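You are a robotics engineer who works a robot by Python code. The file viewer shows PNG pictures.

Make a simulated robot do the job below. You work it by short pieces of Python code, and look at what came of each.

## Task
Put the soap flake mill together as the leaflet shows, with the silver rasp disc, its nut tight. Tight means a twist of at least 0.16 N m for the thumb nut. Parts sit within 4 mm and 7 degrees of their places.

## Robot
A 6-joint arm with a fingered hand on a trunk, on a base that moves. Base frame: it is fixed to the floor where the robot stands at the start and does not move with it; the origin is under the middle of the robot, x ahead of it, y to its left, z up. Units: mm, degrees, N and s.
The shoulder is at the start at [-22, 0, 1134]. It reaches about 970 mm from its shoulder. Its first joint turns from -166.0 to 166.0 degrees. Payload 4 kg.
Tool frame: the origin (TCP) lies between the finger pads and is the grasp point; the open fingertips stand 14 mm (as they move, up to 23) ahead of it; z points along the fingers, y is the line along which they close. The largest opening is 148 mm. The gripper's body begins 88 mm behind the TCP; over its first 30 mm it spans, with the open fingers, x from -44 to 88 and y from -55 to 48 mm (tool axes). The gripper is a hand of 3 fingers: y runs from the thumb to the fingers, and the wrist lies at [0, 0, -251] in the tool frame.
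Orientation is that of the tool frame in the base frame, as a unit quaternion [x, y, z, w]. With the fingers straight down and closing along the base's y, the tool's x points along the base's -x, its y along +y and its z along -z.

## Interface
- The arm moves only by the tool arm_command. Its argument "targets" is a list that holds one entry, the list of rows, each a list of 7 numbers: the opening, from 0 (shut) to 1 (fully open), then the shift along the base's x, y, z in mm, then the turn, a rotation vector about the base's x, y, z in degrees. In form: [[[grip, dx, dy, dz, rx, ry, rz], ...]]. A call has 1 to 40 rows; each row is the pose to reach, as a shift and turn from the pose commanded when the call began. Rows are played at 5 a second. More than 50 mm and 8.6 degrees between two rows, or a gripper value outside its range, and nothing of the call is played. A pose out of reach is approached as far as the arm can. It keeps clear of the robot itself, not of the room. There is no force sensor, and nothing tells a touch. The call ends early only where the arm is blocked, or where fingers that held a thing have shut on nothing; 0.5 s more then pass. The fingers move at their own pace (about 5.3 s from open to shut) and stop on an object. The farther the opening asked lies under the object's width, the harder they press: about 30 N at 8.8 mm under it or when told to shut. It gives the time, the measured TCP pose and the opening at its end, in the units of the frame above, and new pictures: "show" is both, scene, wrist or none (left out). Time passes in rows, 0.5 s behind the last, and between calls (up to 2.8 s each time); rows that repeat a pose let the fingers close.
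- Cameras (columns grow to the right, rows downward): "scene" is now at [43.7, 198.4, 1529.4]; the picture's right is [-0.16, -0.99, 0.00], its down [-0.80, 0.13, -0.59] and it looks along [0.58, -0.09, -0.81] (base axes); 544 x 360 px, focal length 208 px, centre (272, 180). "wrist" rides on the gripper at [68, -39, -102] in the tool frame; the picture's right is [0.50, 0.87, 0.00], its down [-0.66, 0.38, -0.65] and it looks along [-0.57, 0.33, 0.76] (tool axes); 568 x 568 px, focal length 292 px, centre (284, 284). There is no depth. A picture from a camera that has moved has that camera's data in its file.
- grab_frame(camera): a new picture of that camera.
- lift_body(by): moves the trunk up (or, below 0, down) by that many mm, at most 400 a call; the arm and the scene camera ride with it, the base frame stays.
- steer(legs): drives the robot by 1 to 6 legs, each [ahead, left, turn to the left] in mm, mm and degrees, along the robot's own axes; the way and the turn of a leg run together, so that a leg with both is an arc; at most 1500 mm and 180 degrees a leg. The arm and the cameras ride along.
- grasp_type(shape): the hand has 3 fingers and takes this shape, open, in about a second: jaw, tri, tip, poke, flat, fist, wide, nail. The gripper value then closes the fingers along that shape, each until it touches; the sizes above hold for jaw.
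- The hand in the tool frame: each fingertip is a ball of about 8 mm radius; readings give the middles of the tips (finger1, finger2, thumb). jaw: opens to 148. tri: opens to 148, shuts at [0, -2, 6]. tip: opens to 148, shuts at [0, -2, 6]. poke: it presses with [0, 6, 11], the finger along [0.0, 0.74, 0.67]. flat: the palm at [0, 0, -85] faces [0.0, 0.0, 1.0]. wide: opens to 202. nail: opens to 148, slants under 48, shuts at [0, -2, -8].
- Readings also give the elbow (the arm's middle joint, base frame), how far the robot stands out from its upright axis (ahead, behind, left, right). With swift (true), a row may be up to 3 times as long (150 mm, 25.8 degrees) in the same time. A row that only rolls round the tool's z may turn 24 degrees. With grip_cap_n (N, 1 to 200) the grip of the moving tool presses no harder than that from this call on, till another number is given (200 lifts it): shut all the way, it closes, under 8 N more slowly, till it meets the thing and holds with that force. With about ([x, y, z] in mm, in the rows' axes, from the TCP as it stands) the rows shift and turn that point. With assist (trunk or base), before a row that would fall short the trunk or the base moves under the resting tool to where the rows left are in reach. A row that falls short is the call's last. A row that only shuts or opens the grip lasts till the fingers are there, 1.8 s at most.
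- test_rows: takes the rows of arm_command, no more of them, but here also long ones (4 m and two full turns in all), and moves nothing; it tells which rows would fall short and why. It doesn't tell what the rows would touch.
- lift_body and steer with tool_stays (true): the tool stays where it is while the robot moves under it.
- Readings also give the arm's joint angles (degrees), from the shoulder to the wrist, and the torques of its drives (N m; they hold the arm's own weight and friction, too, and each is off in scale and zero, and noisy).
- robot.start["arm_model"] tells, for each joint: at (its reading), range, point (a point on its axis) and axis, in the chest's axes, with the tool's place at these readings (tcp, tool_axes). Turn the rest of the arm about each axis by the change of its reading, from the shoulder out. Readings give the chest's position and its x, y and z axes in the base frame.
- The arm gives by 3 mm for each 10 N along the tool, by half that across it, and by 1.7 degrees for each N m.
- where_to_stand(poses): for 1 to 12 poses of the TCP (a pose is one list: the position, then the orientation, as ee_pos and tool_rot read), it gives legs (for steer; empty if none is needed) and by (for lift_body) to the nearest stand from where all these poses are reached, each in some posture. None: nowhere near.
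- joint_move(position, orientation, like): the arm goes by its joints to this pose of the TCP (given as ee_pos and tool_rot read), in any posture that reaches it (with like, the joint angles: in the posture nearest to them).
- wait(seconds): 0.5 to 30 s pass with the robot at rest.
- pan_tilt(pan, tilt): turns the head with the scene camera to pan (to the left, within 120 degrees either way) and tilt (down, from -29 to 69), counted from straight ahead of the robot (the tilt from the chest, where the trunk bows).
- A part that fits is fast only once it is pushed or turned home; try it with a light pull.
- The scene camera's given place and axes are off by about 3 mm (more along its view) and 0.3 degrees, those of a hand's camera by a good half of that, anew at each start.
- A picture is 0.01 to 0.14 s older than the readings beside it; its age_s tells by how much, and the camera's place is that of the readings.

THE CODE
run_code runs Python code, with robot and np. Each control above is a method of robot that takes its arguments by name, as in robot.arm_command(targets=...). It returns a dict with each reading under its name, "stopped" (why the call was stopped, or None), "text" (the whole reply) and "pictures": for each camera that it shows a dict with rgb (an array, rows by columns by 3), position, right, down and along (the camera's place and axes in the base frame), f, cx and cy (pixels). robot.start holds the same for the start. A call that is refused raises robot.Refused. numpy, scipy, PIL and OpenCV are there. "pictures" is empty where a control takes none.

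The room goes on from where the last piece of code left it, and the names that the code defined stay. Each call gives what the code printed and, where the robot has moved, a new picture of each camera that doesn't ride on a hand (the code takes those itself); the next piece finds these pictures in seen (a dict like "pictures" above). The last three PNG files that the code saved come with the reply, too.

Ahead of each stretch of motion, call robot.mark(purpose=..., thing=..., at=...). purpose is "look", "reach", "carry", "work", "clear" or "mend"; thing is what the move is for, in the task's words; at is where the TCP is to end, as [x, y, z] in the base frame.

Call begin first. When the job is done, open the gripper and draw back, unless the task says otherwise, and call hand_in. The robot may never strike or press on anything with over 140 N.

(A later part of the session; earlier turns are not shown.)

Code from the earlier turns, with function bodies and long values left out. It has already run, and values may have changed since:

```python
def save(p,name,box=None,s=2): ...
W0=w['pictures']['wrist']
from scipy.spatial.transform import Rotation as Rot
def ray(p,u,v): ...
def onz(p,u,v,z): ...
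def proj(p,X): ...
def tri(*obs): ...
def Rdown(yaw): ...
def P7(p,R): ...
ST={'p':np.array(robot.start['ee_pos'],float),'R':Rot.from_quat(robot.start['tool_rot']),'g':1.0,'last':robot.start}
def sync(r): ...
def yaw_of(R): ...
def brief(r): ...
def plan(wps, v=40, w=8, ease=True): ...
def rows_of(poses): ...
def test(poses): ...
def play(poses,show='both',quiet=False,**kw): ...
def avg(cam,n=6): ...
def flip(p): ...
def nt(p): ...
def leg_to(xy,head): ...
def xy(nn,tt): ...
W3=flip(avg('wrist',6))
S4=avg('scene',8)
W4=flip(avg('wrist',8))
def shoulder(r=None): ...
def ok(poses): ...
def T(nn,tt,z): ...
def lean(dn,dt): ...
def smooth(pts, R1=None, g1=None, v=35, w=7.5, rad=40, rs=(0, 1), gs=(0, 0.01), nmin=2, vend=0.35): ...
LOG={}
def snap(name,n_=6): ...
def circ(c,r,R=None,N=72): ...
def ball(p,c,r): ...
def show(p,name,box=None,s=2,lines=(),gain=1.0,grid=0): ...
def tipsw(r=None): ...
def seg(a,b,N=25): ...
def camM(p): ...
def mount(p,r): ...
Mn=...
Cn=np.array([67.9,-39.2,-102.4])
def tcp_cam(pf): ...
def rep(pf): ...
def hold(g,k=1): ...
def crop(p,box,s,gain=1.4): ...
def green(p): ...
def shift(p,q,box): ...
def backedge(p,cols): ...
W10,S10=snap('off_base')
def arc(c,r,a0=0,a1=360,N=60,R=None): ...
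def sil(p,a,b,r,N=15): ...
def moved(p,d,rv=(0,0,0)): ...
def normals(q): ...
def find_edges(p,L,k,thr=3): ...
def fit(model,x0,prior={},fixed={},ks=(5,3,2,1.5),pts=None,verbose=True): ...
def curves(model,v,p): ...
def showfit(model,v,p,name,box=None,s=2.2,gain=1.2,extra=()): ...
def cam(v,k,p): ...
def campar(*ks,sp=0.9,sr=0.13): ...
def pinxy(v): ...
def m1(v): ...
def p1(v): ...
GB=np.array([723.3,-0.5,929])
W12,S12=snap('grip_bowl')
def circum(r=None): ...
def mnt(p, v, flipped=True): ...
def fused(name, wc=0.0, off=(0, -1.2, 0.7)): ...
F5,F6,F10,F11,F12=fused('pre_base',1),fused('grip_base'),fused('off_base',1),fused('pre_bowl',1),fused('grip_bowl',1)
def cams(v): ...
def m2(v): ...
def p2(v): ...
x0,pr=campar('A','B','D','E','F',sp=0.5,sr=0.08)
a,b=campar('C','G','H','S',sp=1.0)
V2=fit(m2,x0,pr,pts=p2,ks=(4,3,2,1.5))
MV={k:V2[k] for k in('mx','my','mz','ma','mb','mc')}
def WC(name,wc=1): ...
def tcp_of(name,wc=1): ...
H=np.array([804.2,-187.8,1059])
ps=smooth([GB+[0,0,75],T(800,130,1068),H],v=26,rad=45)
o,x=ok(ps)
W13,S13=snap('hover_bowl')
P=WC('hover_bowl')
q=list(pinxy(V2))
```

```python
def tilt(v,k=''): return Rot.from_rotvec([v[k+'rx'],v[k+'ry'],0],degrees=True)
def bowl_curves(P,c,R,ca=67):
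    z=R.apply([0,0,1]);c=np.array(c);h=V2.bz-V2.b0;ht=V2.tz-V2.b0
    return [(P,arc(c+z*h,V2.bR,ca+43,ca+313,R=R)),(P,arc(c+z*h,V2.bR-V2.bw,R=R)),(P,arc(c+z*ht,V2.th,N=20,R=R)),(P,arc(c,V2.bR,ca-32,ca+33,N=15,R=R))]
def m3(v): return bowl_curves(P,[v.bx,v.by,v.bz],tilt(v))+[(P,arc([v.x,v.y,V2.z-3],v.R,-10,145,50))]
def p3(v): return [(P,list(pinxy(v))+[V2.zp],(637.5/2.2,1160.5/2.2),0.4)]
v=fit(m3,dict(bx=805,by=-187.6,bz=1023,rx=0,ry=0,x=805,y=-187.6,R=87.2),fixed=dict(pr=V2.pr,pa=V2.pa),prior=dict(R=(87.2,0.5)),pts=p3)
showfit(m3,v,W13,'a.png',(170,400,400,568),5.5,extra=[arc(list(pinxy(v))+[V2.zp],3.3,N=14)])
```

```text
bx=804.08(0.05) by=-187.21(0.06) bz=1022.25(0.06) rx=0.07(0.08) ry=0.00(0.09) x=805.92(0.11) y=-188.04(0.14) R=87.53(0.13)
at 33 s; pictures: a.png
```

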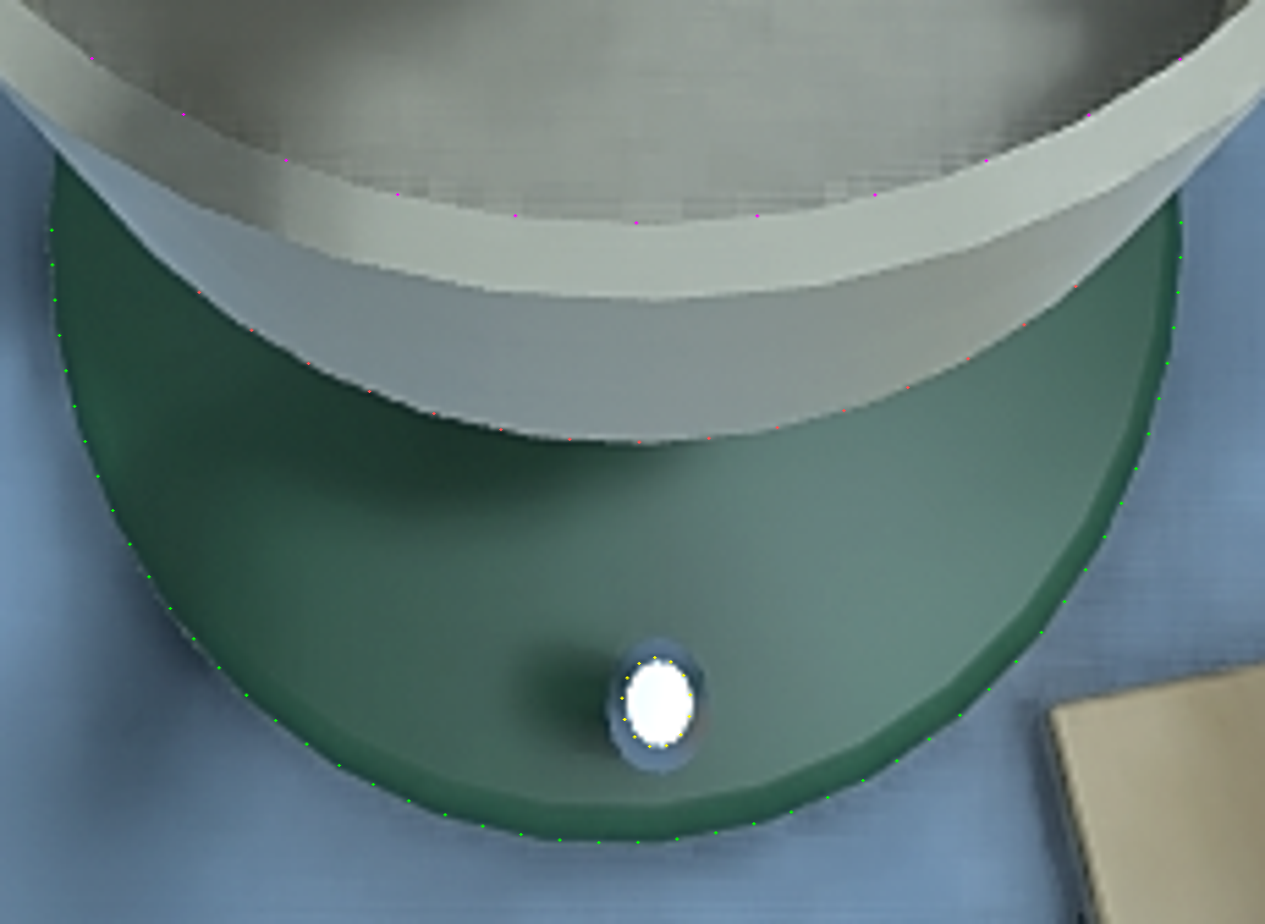

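```python
H2=H+[1.65,-0.75,0];Rz=ST['R'];g=ST['g']
r=play([(H2+[0,0,-k],Rz,g) for k in (1,4,8,12,17,22,27,32)]);W14,S14=snap('in_bowl');rep(W14)
P=WC('in_bowl')
v=fit(m3,dict(bx=805.5,by=-188,bz=990.5,rx=0,ry=0,x=805.5,y=-188,R=87.5),prior=dict(R=(87.5,0.2)),ks=(8,5,3,1.5));print(tcp_of('in_bowl')[0])
showfit(m3,v,W14,'a.png',None,2)
```

```text
t 34.7 stop None pos [804.3, -188.5, 1027.0] ypr [-142.8    -0.15    0.07] w 125.3
  tips [[59.1, 32.9, 6.8], [-58.3, 31.5, 8.0], [0.0, -69.6, 6.9]]
  q [1.2, 43.2, 0.0, 57.1, 0.0, 72.7, 38.0] tau [0.48, -24.83, -0.52, -7.55, -0.07, -0.14, -0.02] elbow [476.7, -99.2, 1342.5]
cam tcp [ 804.21 -190.34 1026.68] [-142.83   -0.29    0.04]  minus cmd [-1.64 -1.79 -0.32] [-0.21  0.21  0.17]
bx=805.06(0.05) by=-187.71(0.06) bz=990.21(0.06) rx=0.02(0.08) ry=0.10(0.09) x=805.46(0.12) y=-188.47(0.17) R=87.56(0.14)
[ 804.79 -189.53 1027.13]
at 35 s; pictures: scene, a.png
```

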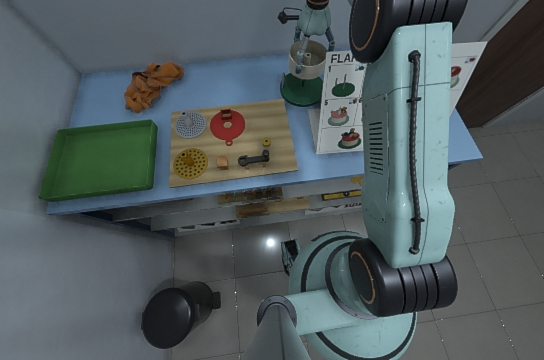

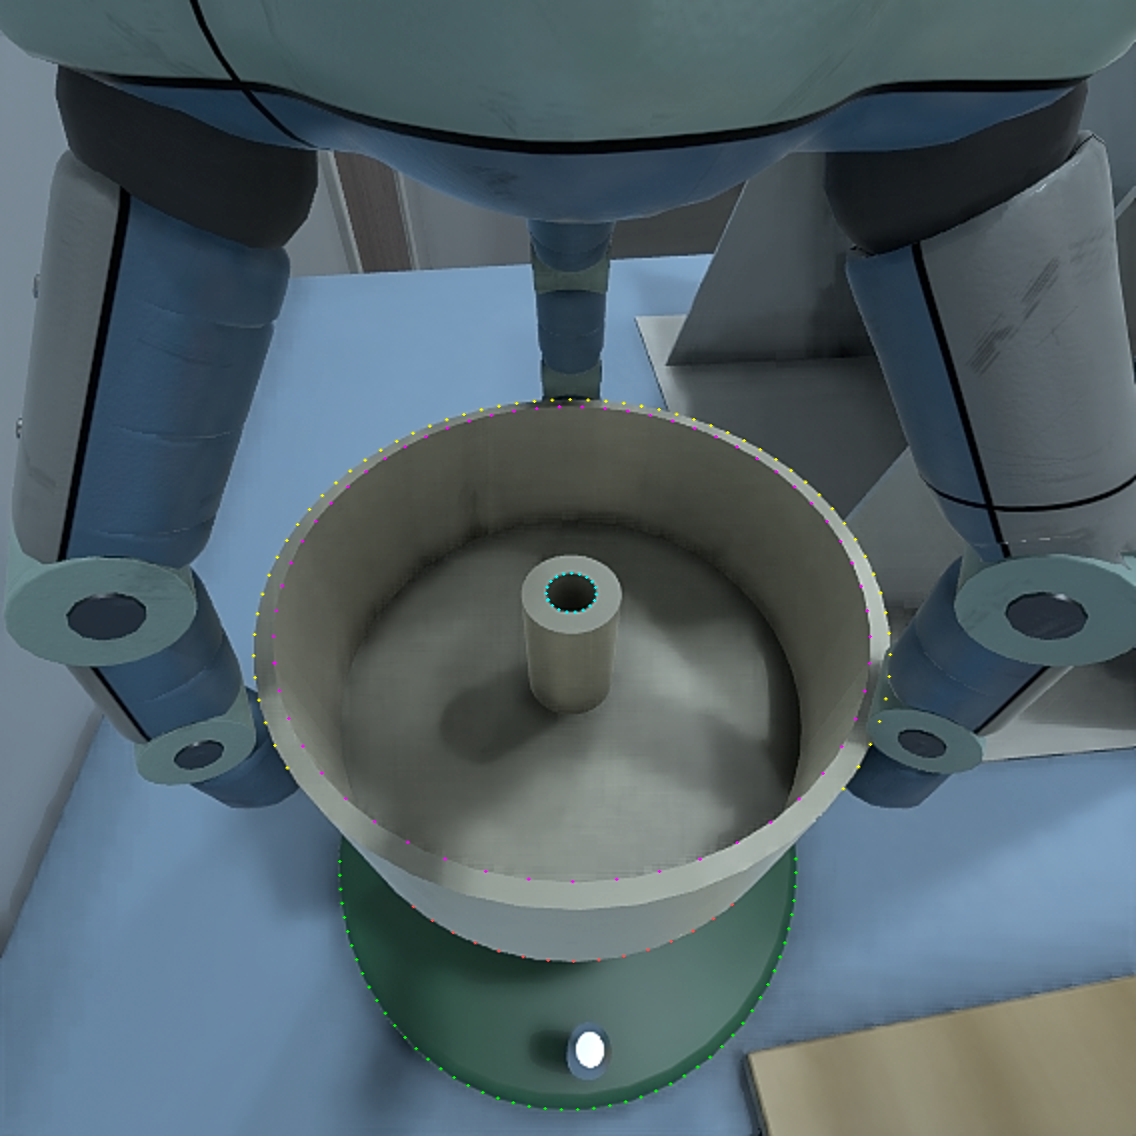

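```python
H3=np.array([H2[0]+0.2,H2[1]-0.3,932.0])
r=play(smooth([H3],v=16,vend=0.3));W15,S15=snap('down_bowl');rep(W15)
P=WC('down_bowl')
def m4(v): return bowl_curves(P,[v.bx,v.by,v.bz],tilt(v))+[(P,arc([v.x,v.y,v.z-3],87.55,20,120,50))]+[(P,L) for L in sil(P,[v.x,v.y,945],[v.x,v.y,995],V2.rs,20)]
v=fit(m4,dict(bx=805.5,by=-188,bz=895.5,rx=0,ry=0,x=805.5,y=-188,z=895.3),prior=dict(z=(895.3,1)),ks=(6,4,3,1.5));print(tcp_of('down_bowl')[0])
showfit(m4,v,W15,'a.png',None,2)
show(S4,'b.png',(165,95,255,155),14)
```

```text
t 36.8 stop None pos [805.1, -187.6, 933.2] ypr [-142.8    -0.04    0.11] w 125.2
  tips [[58.5, 32.0, 7.2], [-58.3, 31.5, 8.0], [0.5, -70.1, 6.9]]
  q [1.2, 48.8, 0.0, 62.3, 0.0, 61.9, 38.1] tau [0.42, -20.17, -0.42, -5.04, 0.12, 0.2, -0.06] elbow [491.3, -103.8, 1313.7]
cam tcp [ 804.76 -189.43  933.36] [-142.98   -0.05    0.14]  minus cmd [-1.29 -0.58  1.36] [-0.14 -0.04  0.02]
bx=805.37(0.05) by=-186.84(0.06) bz=896.46(0.06) rx=0.06(0.08) ry=0.01(0.09) x=805.65(0.05) y=-187.95(0.06) z=894.73(0.43)
[ 805.3  -189.03  933.09]
at 37 s; pictures: scene, a.png, b.png
```

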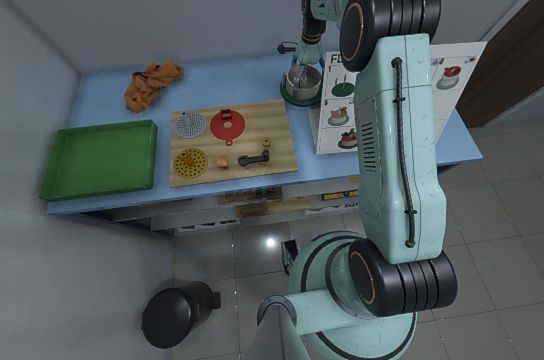

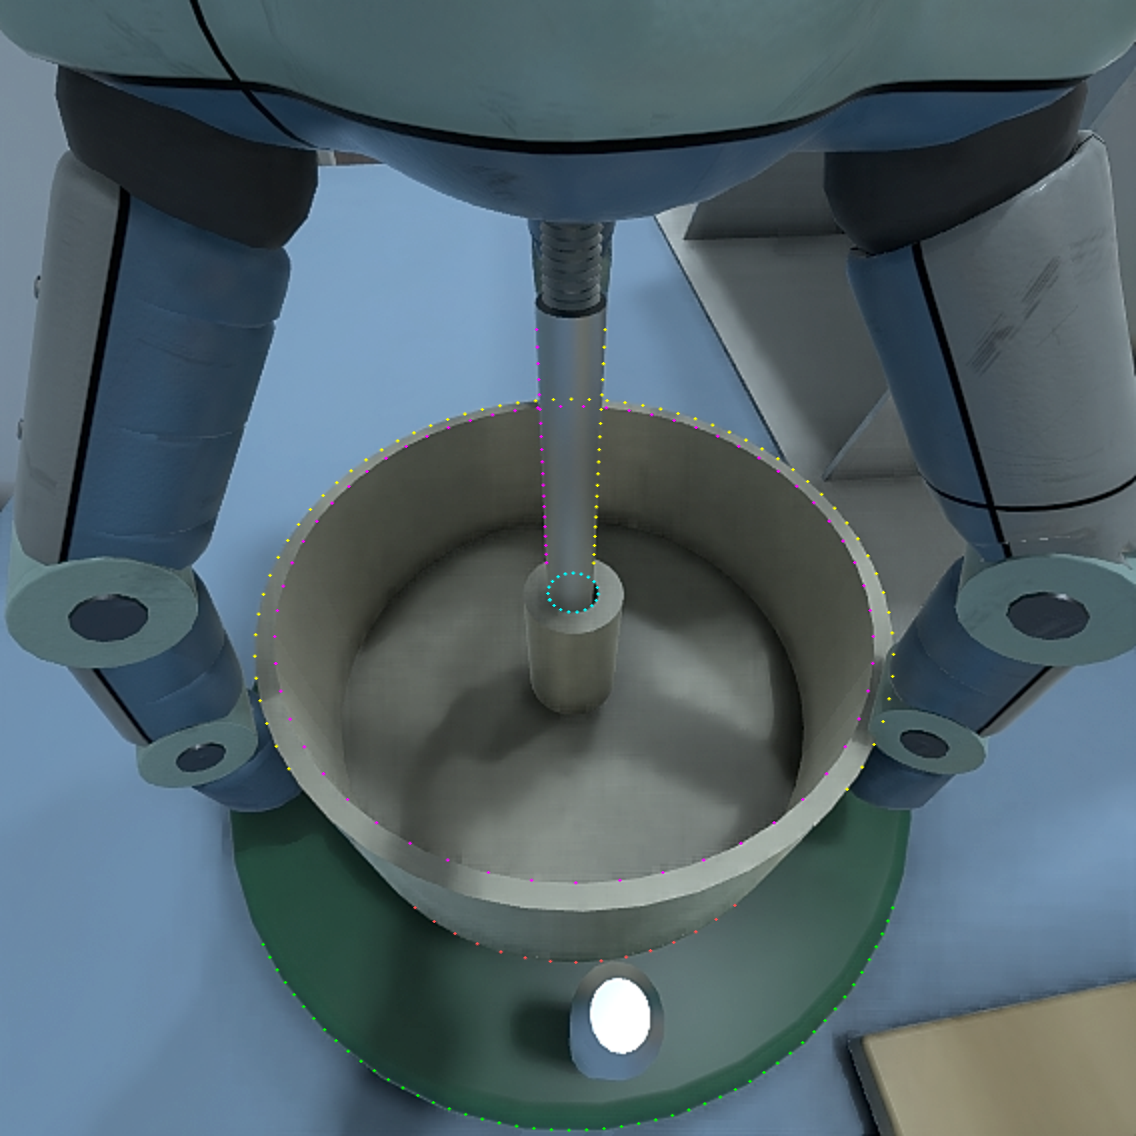

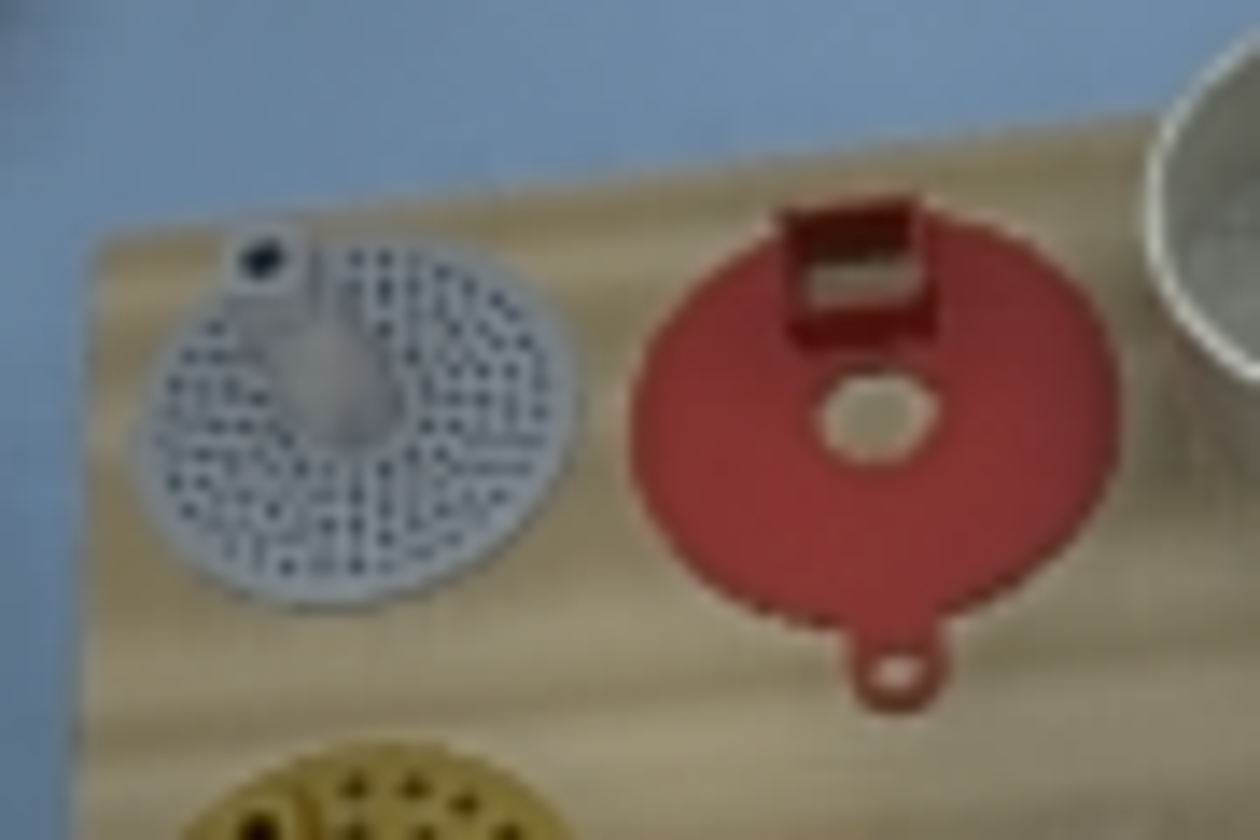

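```python
SV=cam(V2,'S',S4);W0c=mnt(cam(V2,'C',W0),MV,False)
D0,e=tri((SV,165+263/14,95+258/14),(W0c,150+731/4.5,240+841/4.5));print(D0,e)
robot.mark(purpose='clear',thing='bowl',at=[H3[0],H3[1],1000])
r=play([(H3,Rz,142/148)]+[(H3+[0,0,k],Rz,142/148) for k in (8,24,46,68)],quiet=True);W16,S16=snap('off_bowl')
ps=smooth([H3+[0,0,122],T(790,250,1045),[D0[0],D0[1],1000]],None,44/148,v=32,rad=28,vend=0.45);print(len(ps))
o,x=ok(ps);print(x)
if o:
    robot.mark(purpose='reach',thing='silver rasp disc',at=[D0[0],D0[1],935])
    r=play(ps);W17,S17=snap('pre_disc');rep(W17)
    show(W16,'a.png',None,1.6,gain=1.2);show(W17,'b.png',None,2.2,gain=1.1)
```

```text
[798.81 257.47 957.55] [0.1, 0.1]
18
every row is in reach
t 42.9 stop None pos [798.8, 255.1, 998.1] ypr [-142.8    -0.18    0.18] w 44.0
  tips [[25.5, 15.0, 6.6], [-25.7, 14.9, 5.7], [0.2, -29.7, 5.8]]
  q [-38.4, 53.0, 0.0, 45.6, -4.7, 76.0, 78.6] tau [-0.81, -24.95, -0.5, -6.58, 0.03, -0.14, -0.03] elbow [489.1, 109.3, 1297.5]
cam tcp [798.15 252.92 997.99] [-142.91   -0.33    0.14]  minus cmd [-0.66 -4.55 -2.01] [-0.31  0.18  0.09]
at 43 s; pictures: scene, a.png, b.png
```

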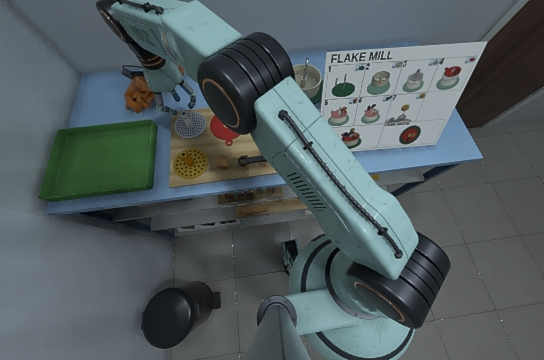

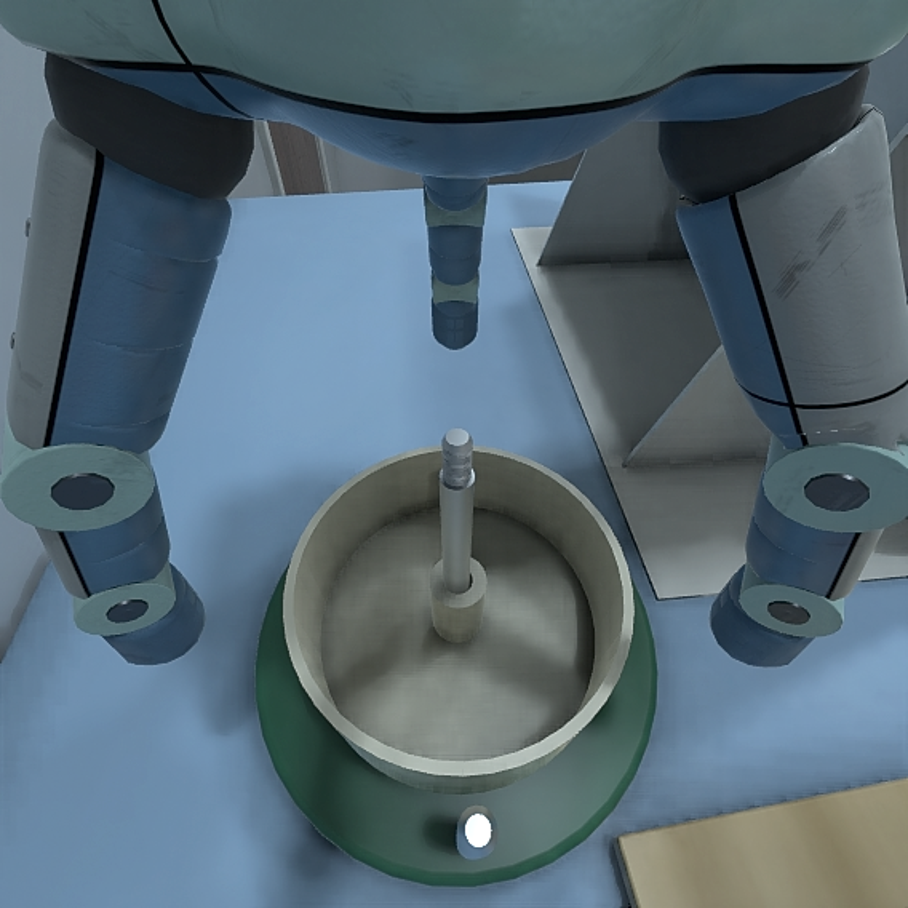

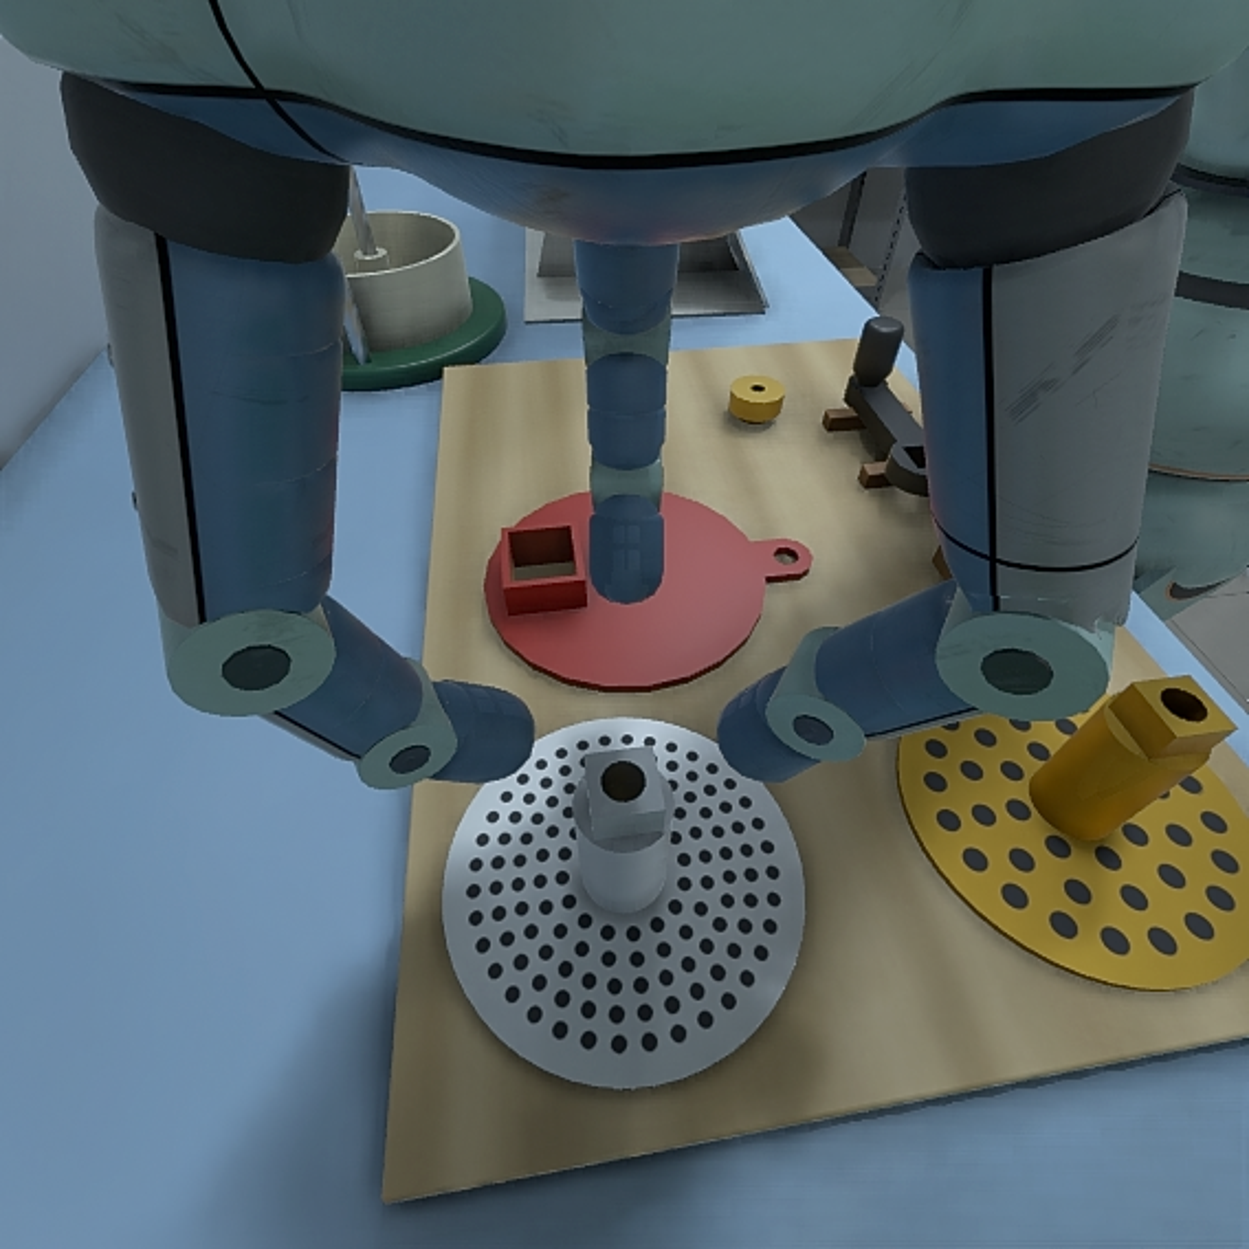

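```python
snap('pre_disc');rep(LOG['pre_disc']['W']);P17=WC('pre_disc',0);W17=LOG['pre_disc']['W']
def rect(c,a,b,ang,N=8,m=0.8,R=None):
    Q=Rot.from_euler('z',ang,degrees=True);Q=Q if R is None else R*Q;c=np.array(c,float)
    return [c+Q.apply(seg(p,q,N)) for p,q in (([a,-b*m,0],[a,b*m,0]),([a*m,b,0],[-a*m,b,0]),([-a,b*m,0],[-a,-b*m,0]),([-a*m,-b,0],[a*m,-b,0]))]
def m5(v):
    P=cam(v,'A',P17);c=[v.x,v.y]
    return [(P,arc(c+[v.z],v.R,-70,205)),(P,arc(c+[v.zt],v.th,N=24)),(W0c,arc(c+[v.z],v.R,20,170,20))]+[(P,L) for L in rect(c+[v.zt],v.a,v.a,v.ang)]+[(P,L) for L in sil(P,c+[905],c+[940],v.rh,10)]
def p5(v):
    P=cam(v,'A',P17)
    return [(W0c,[v.x,v.y,v.zt],(150+731/4.5,240+841/4.5),0.6),(SV,[v.x,v.y,v.zt],(165+263/14,95+258/14),0.5),(P,[V2.cx,V2.cy,V2.b0],(444/2.2,367/2.2),0.8),(P,[V2.nx,V2.ny,V2.nz],(758/2.2,388/2.2),0.6),(P,[V2.f1x,V2.f1y,V2.fz],(525/2.2,320/2.2),0.8)]
x0,pr=campar('A');x0.update(x=799,y=256,z=895,R=56,zt=957,th=5.5,a=9,ang=73,rh=13);pr.update(th=(5.47,0.05))
V5=fit(m5,x0,pr,pts=p5,ks=(5,3,2,1.5))
showfit(m5,V5,W17,'a.png',(190,310,380,510),6,gain=1.0)
print(tcp_of('pre_disc',0)[0],ST['p'])
show(W17,'b.png',(205,130,440,325),5.5,gain=1.3)
```

```text
cam tcp [798.15 252.92 997.99] [-142.91   -0.33    0.14]  minus cmd [-0.66 -4.55 -2.01] [-0.31  0.18  0.09]
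Ax=-0.33(0.70) Ay=-0.29(0.68) Az=-0.29(0.70) Aa=-0.06(0.09) Ab=-0.01(0.09) Ac=0.00(0.09) x=800.54(0.56) y=257.61(0.55) z=892.58(0.77) R=57.47(0.31) zt=957.87(0.63) th=5.48(0.05) a=8.12(0.16) ang=96.84(2.29) rh=13.71(0.15)
[798.48 254.01 998.05] [ 798.81  257.47 1000.  ]
at 43 s; pictures: a.png, b.png
```

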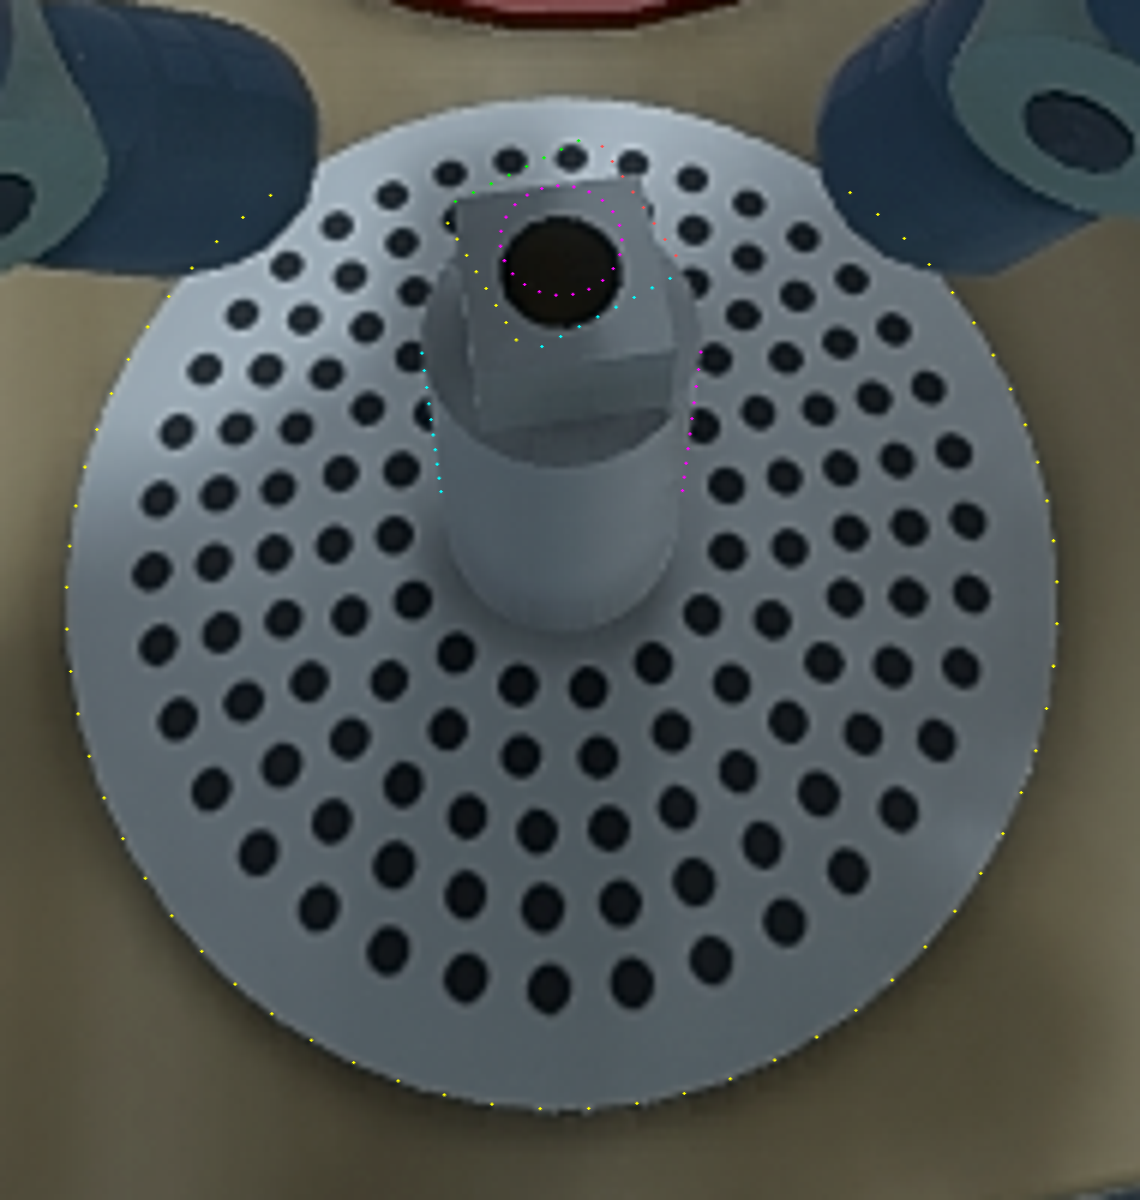

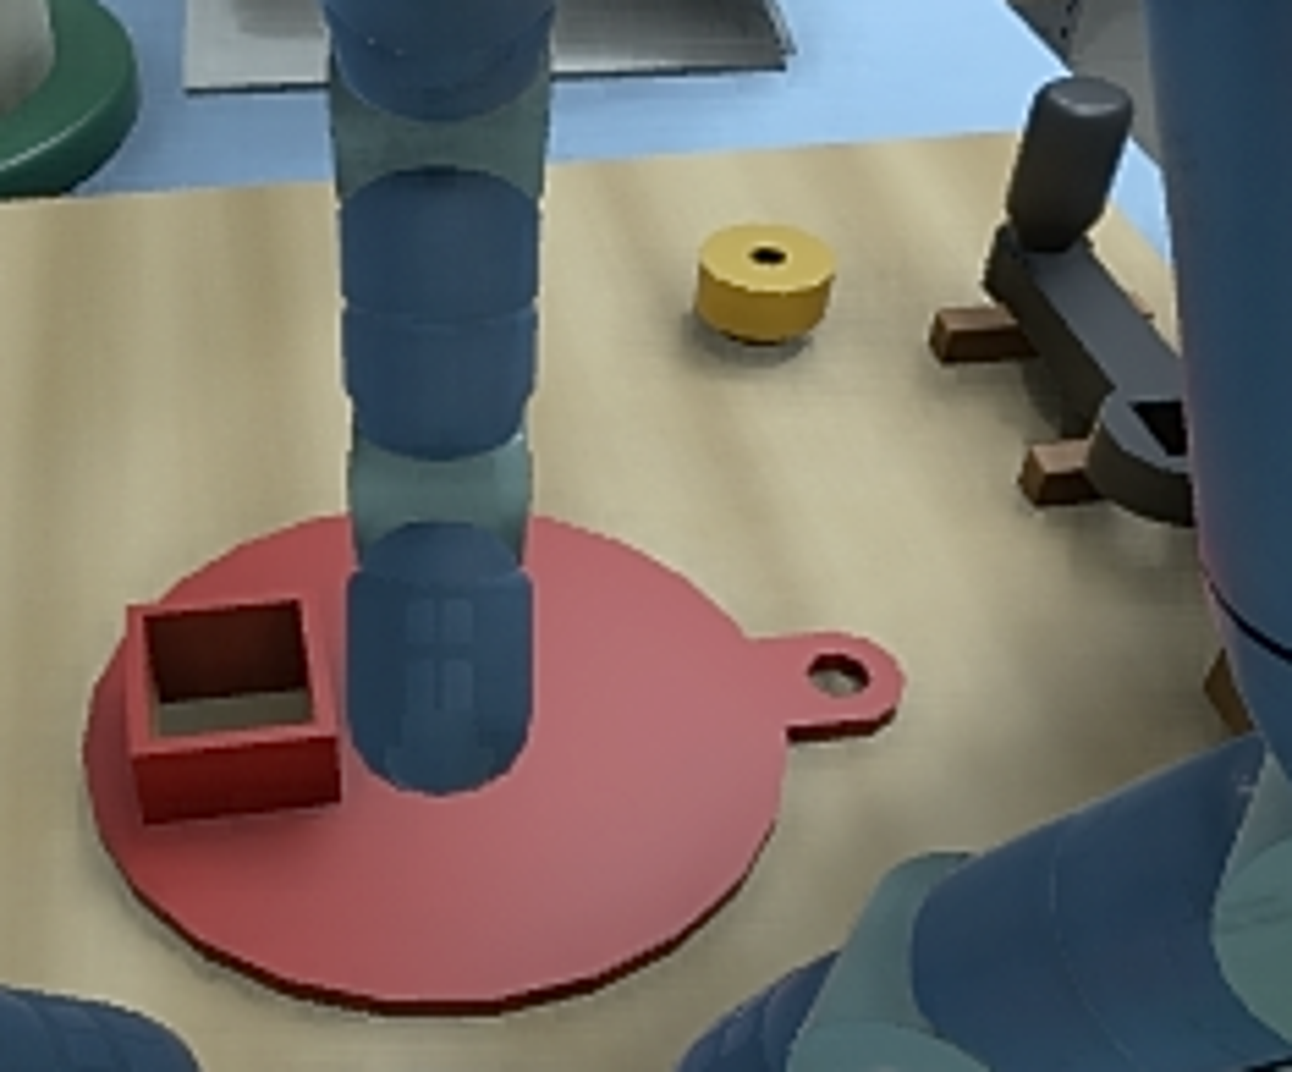

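```python
def corner(c,a,b,ang): return np.array(c,float)+Rot.from_euler('z',ang,degrees=True).apply([a,b,0])
def p5b(v):
    P=cam(v,'A',P17);f=lambda a,b:(190+a/6,310+b/6);c=[v.x,v.y,v.zt]
    return p5(v)+[(P,c,f(561,270),0.3),(P,corner(c,-v.a,-v.a,v.ang),f(455,203),.5),(P,corner(c,-v.a,v.a,v.ang),f(638,176),.5),(P,corner(c,v.a,v.a,v.ang),f(674,350),.5),(P,corner(c,v.a,-v.a,v.ang),f(474,378),.5),(P,corner([v.x,v.y,v.zs],v.rh,0,67),f(560,467),.5)]
x0,pr=campar('A');x0.update(x=800.5,y=257.6,z=892.6,R=57.5,zt=951,th=5.5,a=9,ang=76,rh=13.5,zs=938)
V5=fit(m5,x0,pr,pts=p5b,ks=(3,3,2,1.5))
showfit(m5,V5,W17,'a.png',(190,310,380,510),5,gain=1.0);showfit(m5,V5,W0,'b.png',(285,375,345,440),12,gain=1.3,extra=[np.array([V5.x,V5.y,V5.zt])])
print(np.array([proj(p,X)-np.array(uv) for p,X,uv,s in p5b(V5)]).T)
```

```text
Ax=-0.29(0.68) Ay=-0.19(0.68) Az=0.25(0.71) Aa=-0.02(0.09) Ab=-0.04(0.07) Ac=-0.00(0.09) x=801.29(0.56) y=259.25(0.51) z=897.00(0.83) R=56.35(0.33) zt=955.25(0.62) th=5.54(0.09) a=8.87(0.09) ang=75.67(0.58) rh=13.37(0.15) zs=943.69(1.01)
[[ 0.04 -0.42  0.69 -0.32 -0.21 -0.04 -0.32  0.32  0.23  0.12  0.05]
 [-0.5   0.03 -0.39 -0.02  0.25  0.27 -0.7  -0.29 -0.15 -0.09 -0.  ]]
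at 43 s; pictures: a.png, b.png
```

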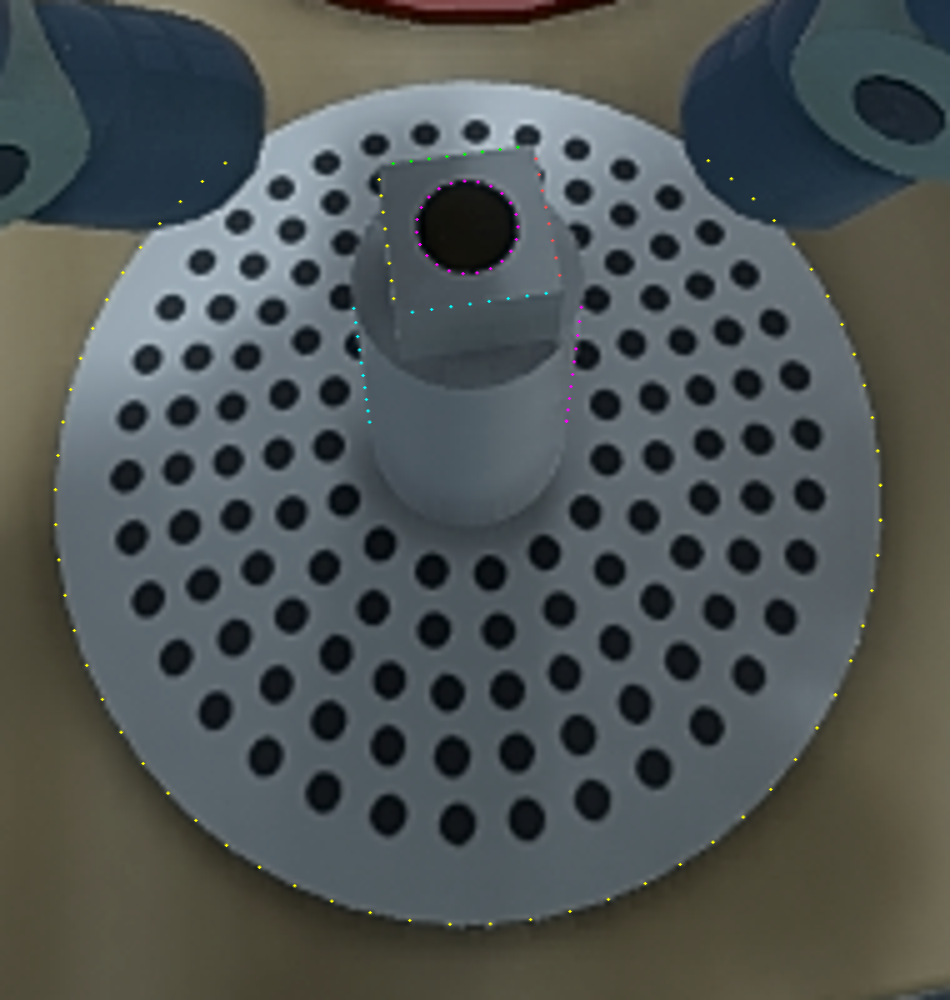

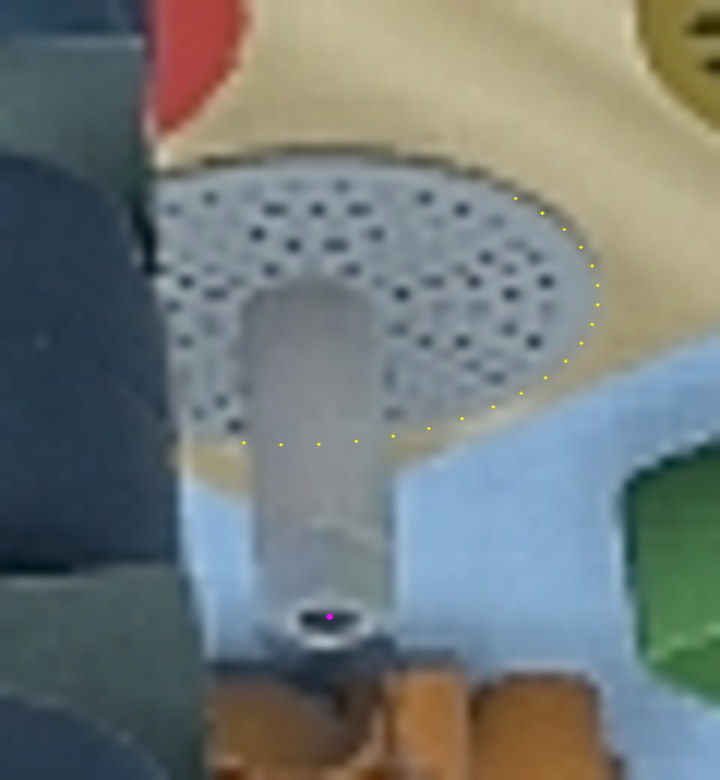

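```python
GD=np.array([801.8,262.3,934.5])
ps=smooth([GD+[0,0,45],GD],None,40/148,v=20,rad=10)+[(GD,ST['R'],15/148)]*2
r=play(ps,grip_cap_n=14);W18,S18=snap('grip_disc');rep(W18);print(circum())
def disc_curves(P,c,R,ang,ca=67):
    z=R.apply([0,0,1]);c=np.array(c);h=V5.zt-V5.z
    return [(P,arc(c,V5.R,ca-95,ca+95,R=R)),(P,arc(c+z*h,V5.th,N=24,R=R))]+[(P,L) for L in rect(c+z*h,V5.a,V5.a,ang,R=R)]
P=WC('grip_disc',0)
def m6(v): return disc_curves(P,[v.x,v.y,v.z],tilt(v),v.ang)
v6=fit(m6,dict(x=801.3,y=259.2,z=897,rx=0,ry=0,ang=75.7),ks=(6,4,3,1.5));print(tcp_of('grip_disc',0)[0])
showfit(m6,v6,W18,'a.png',(130,190,440,480),4)
```

```text
t 45.4 stop None pos [803.2, 263.3, 933.2] ypr [-142.8    -0.18    0.18] w 27.6
  tips [[15.5, 8.0, 4.3], [-16.7, 9.6, 4.9], [-0.7, -18.8, 4.3]]
  q [-38.5, 57.9, 0.0, 46.7, -4.8, 70.1, 79.1] tau [-1.06, -26.49, -0.4, -7.51, -0.05, -0.13, -0.01] elbow [498.9, 117.5, 1267.6]
cam tcp [800.05 260.95 933.29] [-142.89   -0.2     0.22]  minus cmd [-1.75 -1.35 -1.21] [-0.29  0.03  0.11]
(array([-1.05, -0.29]), np.float64(18.51222485169608))
x=801.09(0.06) y=262.01(0.06) z=897.47(0.24) rx=-0.73(0.22) ry=0.47(0.11) ang=78.15(0.81)
[801.63 262.12 933.24]
at 45 s; pictures: scene, a.png
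```

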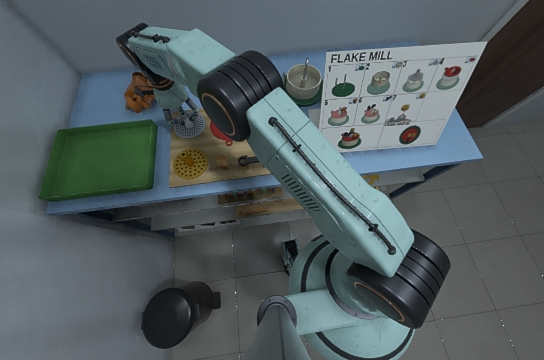

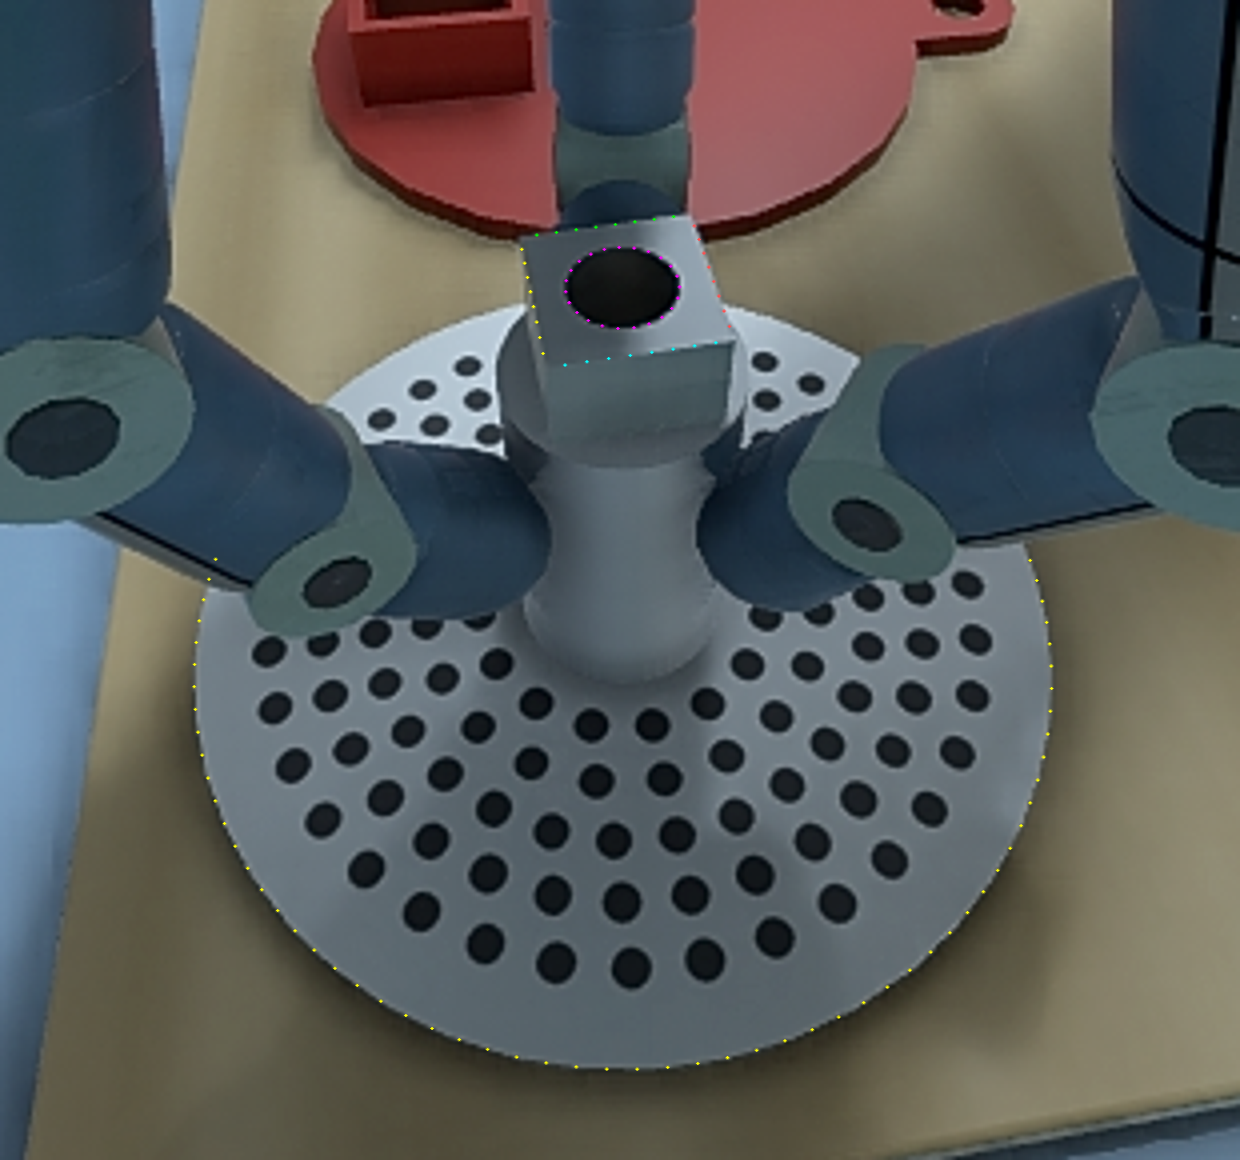

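```python
H=np.array([807,-186.9,1062]);Rz=Rdown(-150.6)
ps=smooth([GD+[0,0,60],T(810,160,1072),H],Rz,v=32,rad=50,rs=(0.15,0.9),vend=0.2);print(len(ps))
o,x=ok(ps);print(x)
robot.mark(purpose='carry',thing='silver rasp disc, onto the spindle',at=[807,-187,975])
r=play(ps);W19,S19=snap('hover_disc');rep(W19);print(circum())
P=WC('hover_disc');tp=tcp_of('hover_disc')[0];print(tp)
# reference: bowl, base and spindle as seen after the bowl was let go
P16=WC('off_bowl')
def m7(v): return [(P16,arc([v.bx,v.by,v.bz],V2.bR,110,380)),(P16,arc([v.bx,v.by,v.bz],V2.bR-V2.bw)),(P16,arc([v.x,v.y,v.z-3],87.55,-10,145,50))]+[(P16,L) for L in sil(P16,[v.x,v.y,945],[v.x,v.y,995],V2.rs,20)]
v7=fit(m7,dict(bx=805.4,by=-187,bz=942.5,x=805.5,y=-188,z=895,pr=75.7,pa=70.4,zt=1015.4),pts=lambda v:[(P16,list(pinxy(v))+[V2.zp],(478/1.6,830/1.6),.5),(P16,[v.x,v.y,v.zt],(457/1.6,437/1.6),.5)])
def m8(v): return disc_curves(P,[v.dx,v.dy,v.dz],tilt(v),v.ang,59)+[(P,arc([v.x,v.y,v7.z-3],87.55,-10,135,50)),(P,arc([v.x+v7.bx-v7.x,v.y+v7.by-v7.y,v7.bz],V2.bR-V2.bw,20,100,20))]
v=fit(m8,dict(dx=tp[0]-.5,dy=tp[1],dz=tp[2]-35.8,rx=-.5,ry=.3,ang=70.5,x=805.5,y=-188),ks=(6,4,3,1.5))
showfit(m8,v,W19,'a.png',(130,190,440,568),3.4)
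```

```text
19
every row is in reach
t 49.5 stop None pos [807.5, -190.4, 1062.7] ypr [-150.45   -0.22   -0.06] w 27.8
  tips [[15.5, 8.0, 4.3], [-16.7, 9.6, 4.9], [-0.7, -18.8, 4.3]]
  q [1.3, 42.6, 0.0, 52.0, 0.1, 78.4, 45.5] tau [0.11, -24.21, -0.34, -7.6, -0.13, -0.09, -0.02] elbow [476.3, -97.0, 1343.9]
cam tcp [ 805.69 -192.49 1064.11] [-150.53   -0.18    0.  ]  minus cmd [-1.31 -5.59  2.11] [-0.09  0.15  0.07]
(array([-1.05, -0.29]), np.float64(18.51222485169608))
[ 806.73 -190.33 1063.17]
bx=804.83(0.05) by=-187.46(0.07) bz=945.49(0.11) x=805.10(0.06) y=-188.63(0.08) z=895.47(0.47) pr=75.64(0.17) pa=70.72(0.15) zt=1015.88(0.31)
dx=806.22(0.06) dy=-189.89(0.06) dz=1027.50(0.23) rx=0.14(0.21) ry=0.34(0.14) ang=70.38(0.81) x=805.30(0.09) y=-188.33(0.07)
at 50 s; pictures: scene, a.png
```

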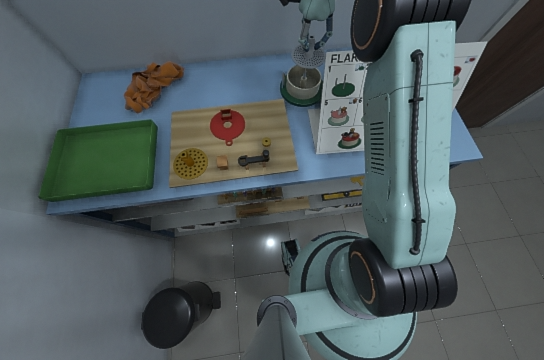

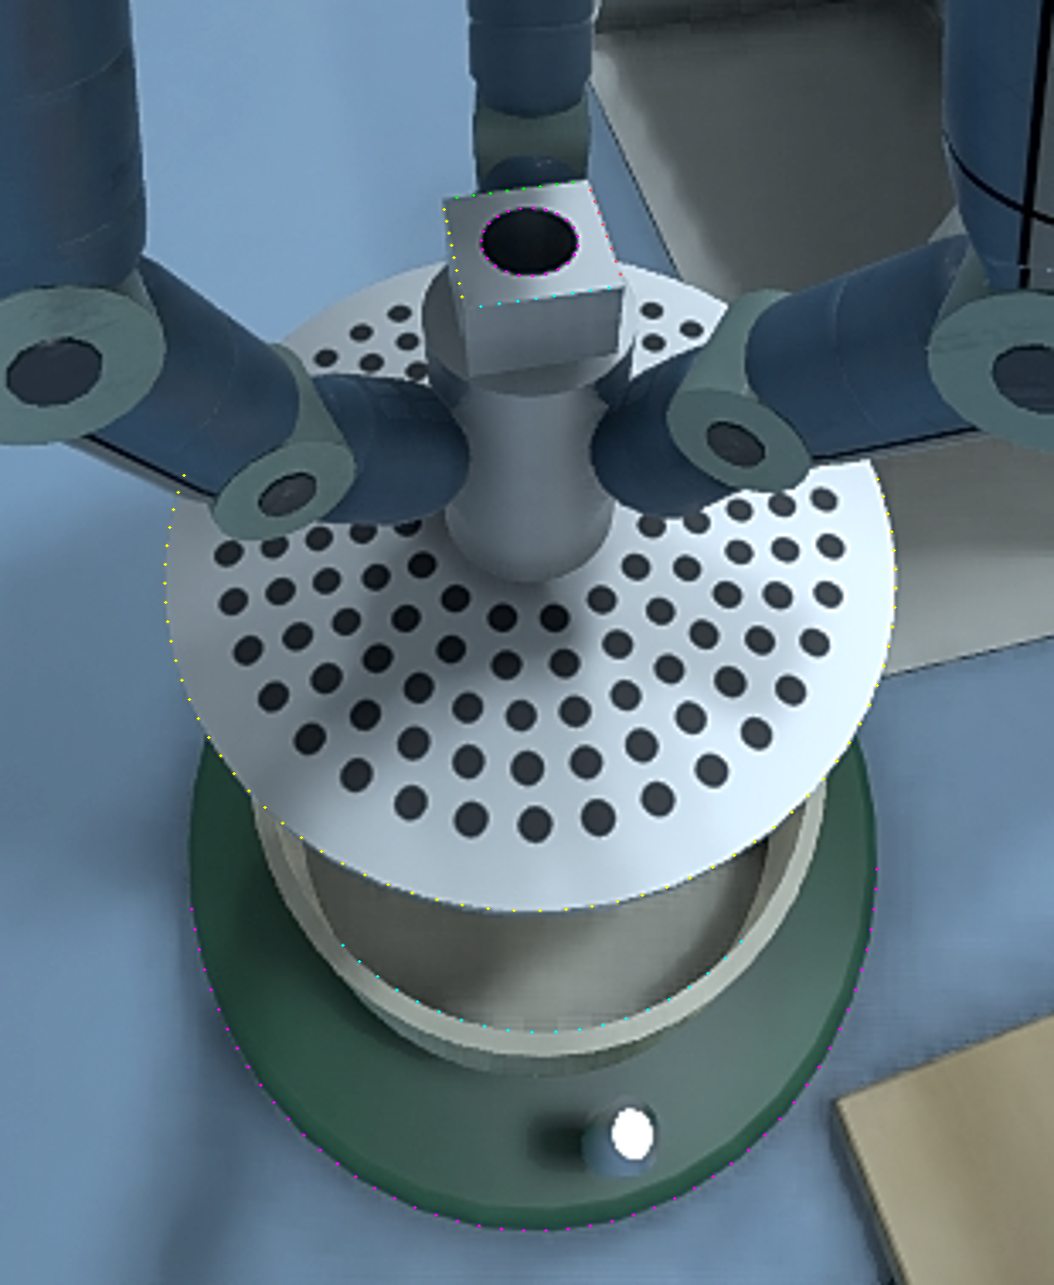

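```python
g=ST['g']
r=play([(H+[0,0,-k],Rz,g) for k in (2.5,5)]);W20,S20=snap('hover_disc2');rep(W20)
P=WC('hover_disc2');tp=tcp_of('hover_disc2')[0];print(tp)
v=fit(m8,dict(dx=tp[0]-.5,dy=tp[1],dz=tp[2]-35.8,rx=0,ry=.3,ang=70.5,x=805.5,y=-188),ks=(6,4,3,1.5))
```

```text
t 50.2 stop None pos [806.4, -189.2, 1055.9] ypr [-150.45   -0.22   -0.06] w 27.8
  tips [[15.5, 8.0, 4.3], [-16.7, 9.6, 4.9], [-0.7, -18.8, 4.3]]
  q [1.2, 42.6, 0.0, 53.2, 0.0, 77.3, 45.7] tau [0.61, -24.29, -0.34, -7.21, -0.1, -0.08, 0.05] elbow [476.3, -97.0, 1343.9]
cam tcp [ 806.3  -191.13 1057.24] [-150.5    -0.27    0.02]  minus cmd [-0.7  -4.23  0.24] [-0.15  0.23  0.1 ]
[ 806.57 -189.48 1056.95]
dx=806.07(0.06) dy=-189.05(0.06) dz=1021.31(0.23) rx=0.10(0.21) ry=0.33(0.14) ang=70.32(0.83) x=805.48(0.09) y=-187.67(0.07)
at 50 s; pictures: scene
```

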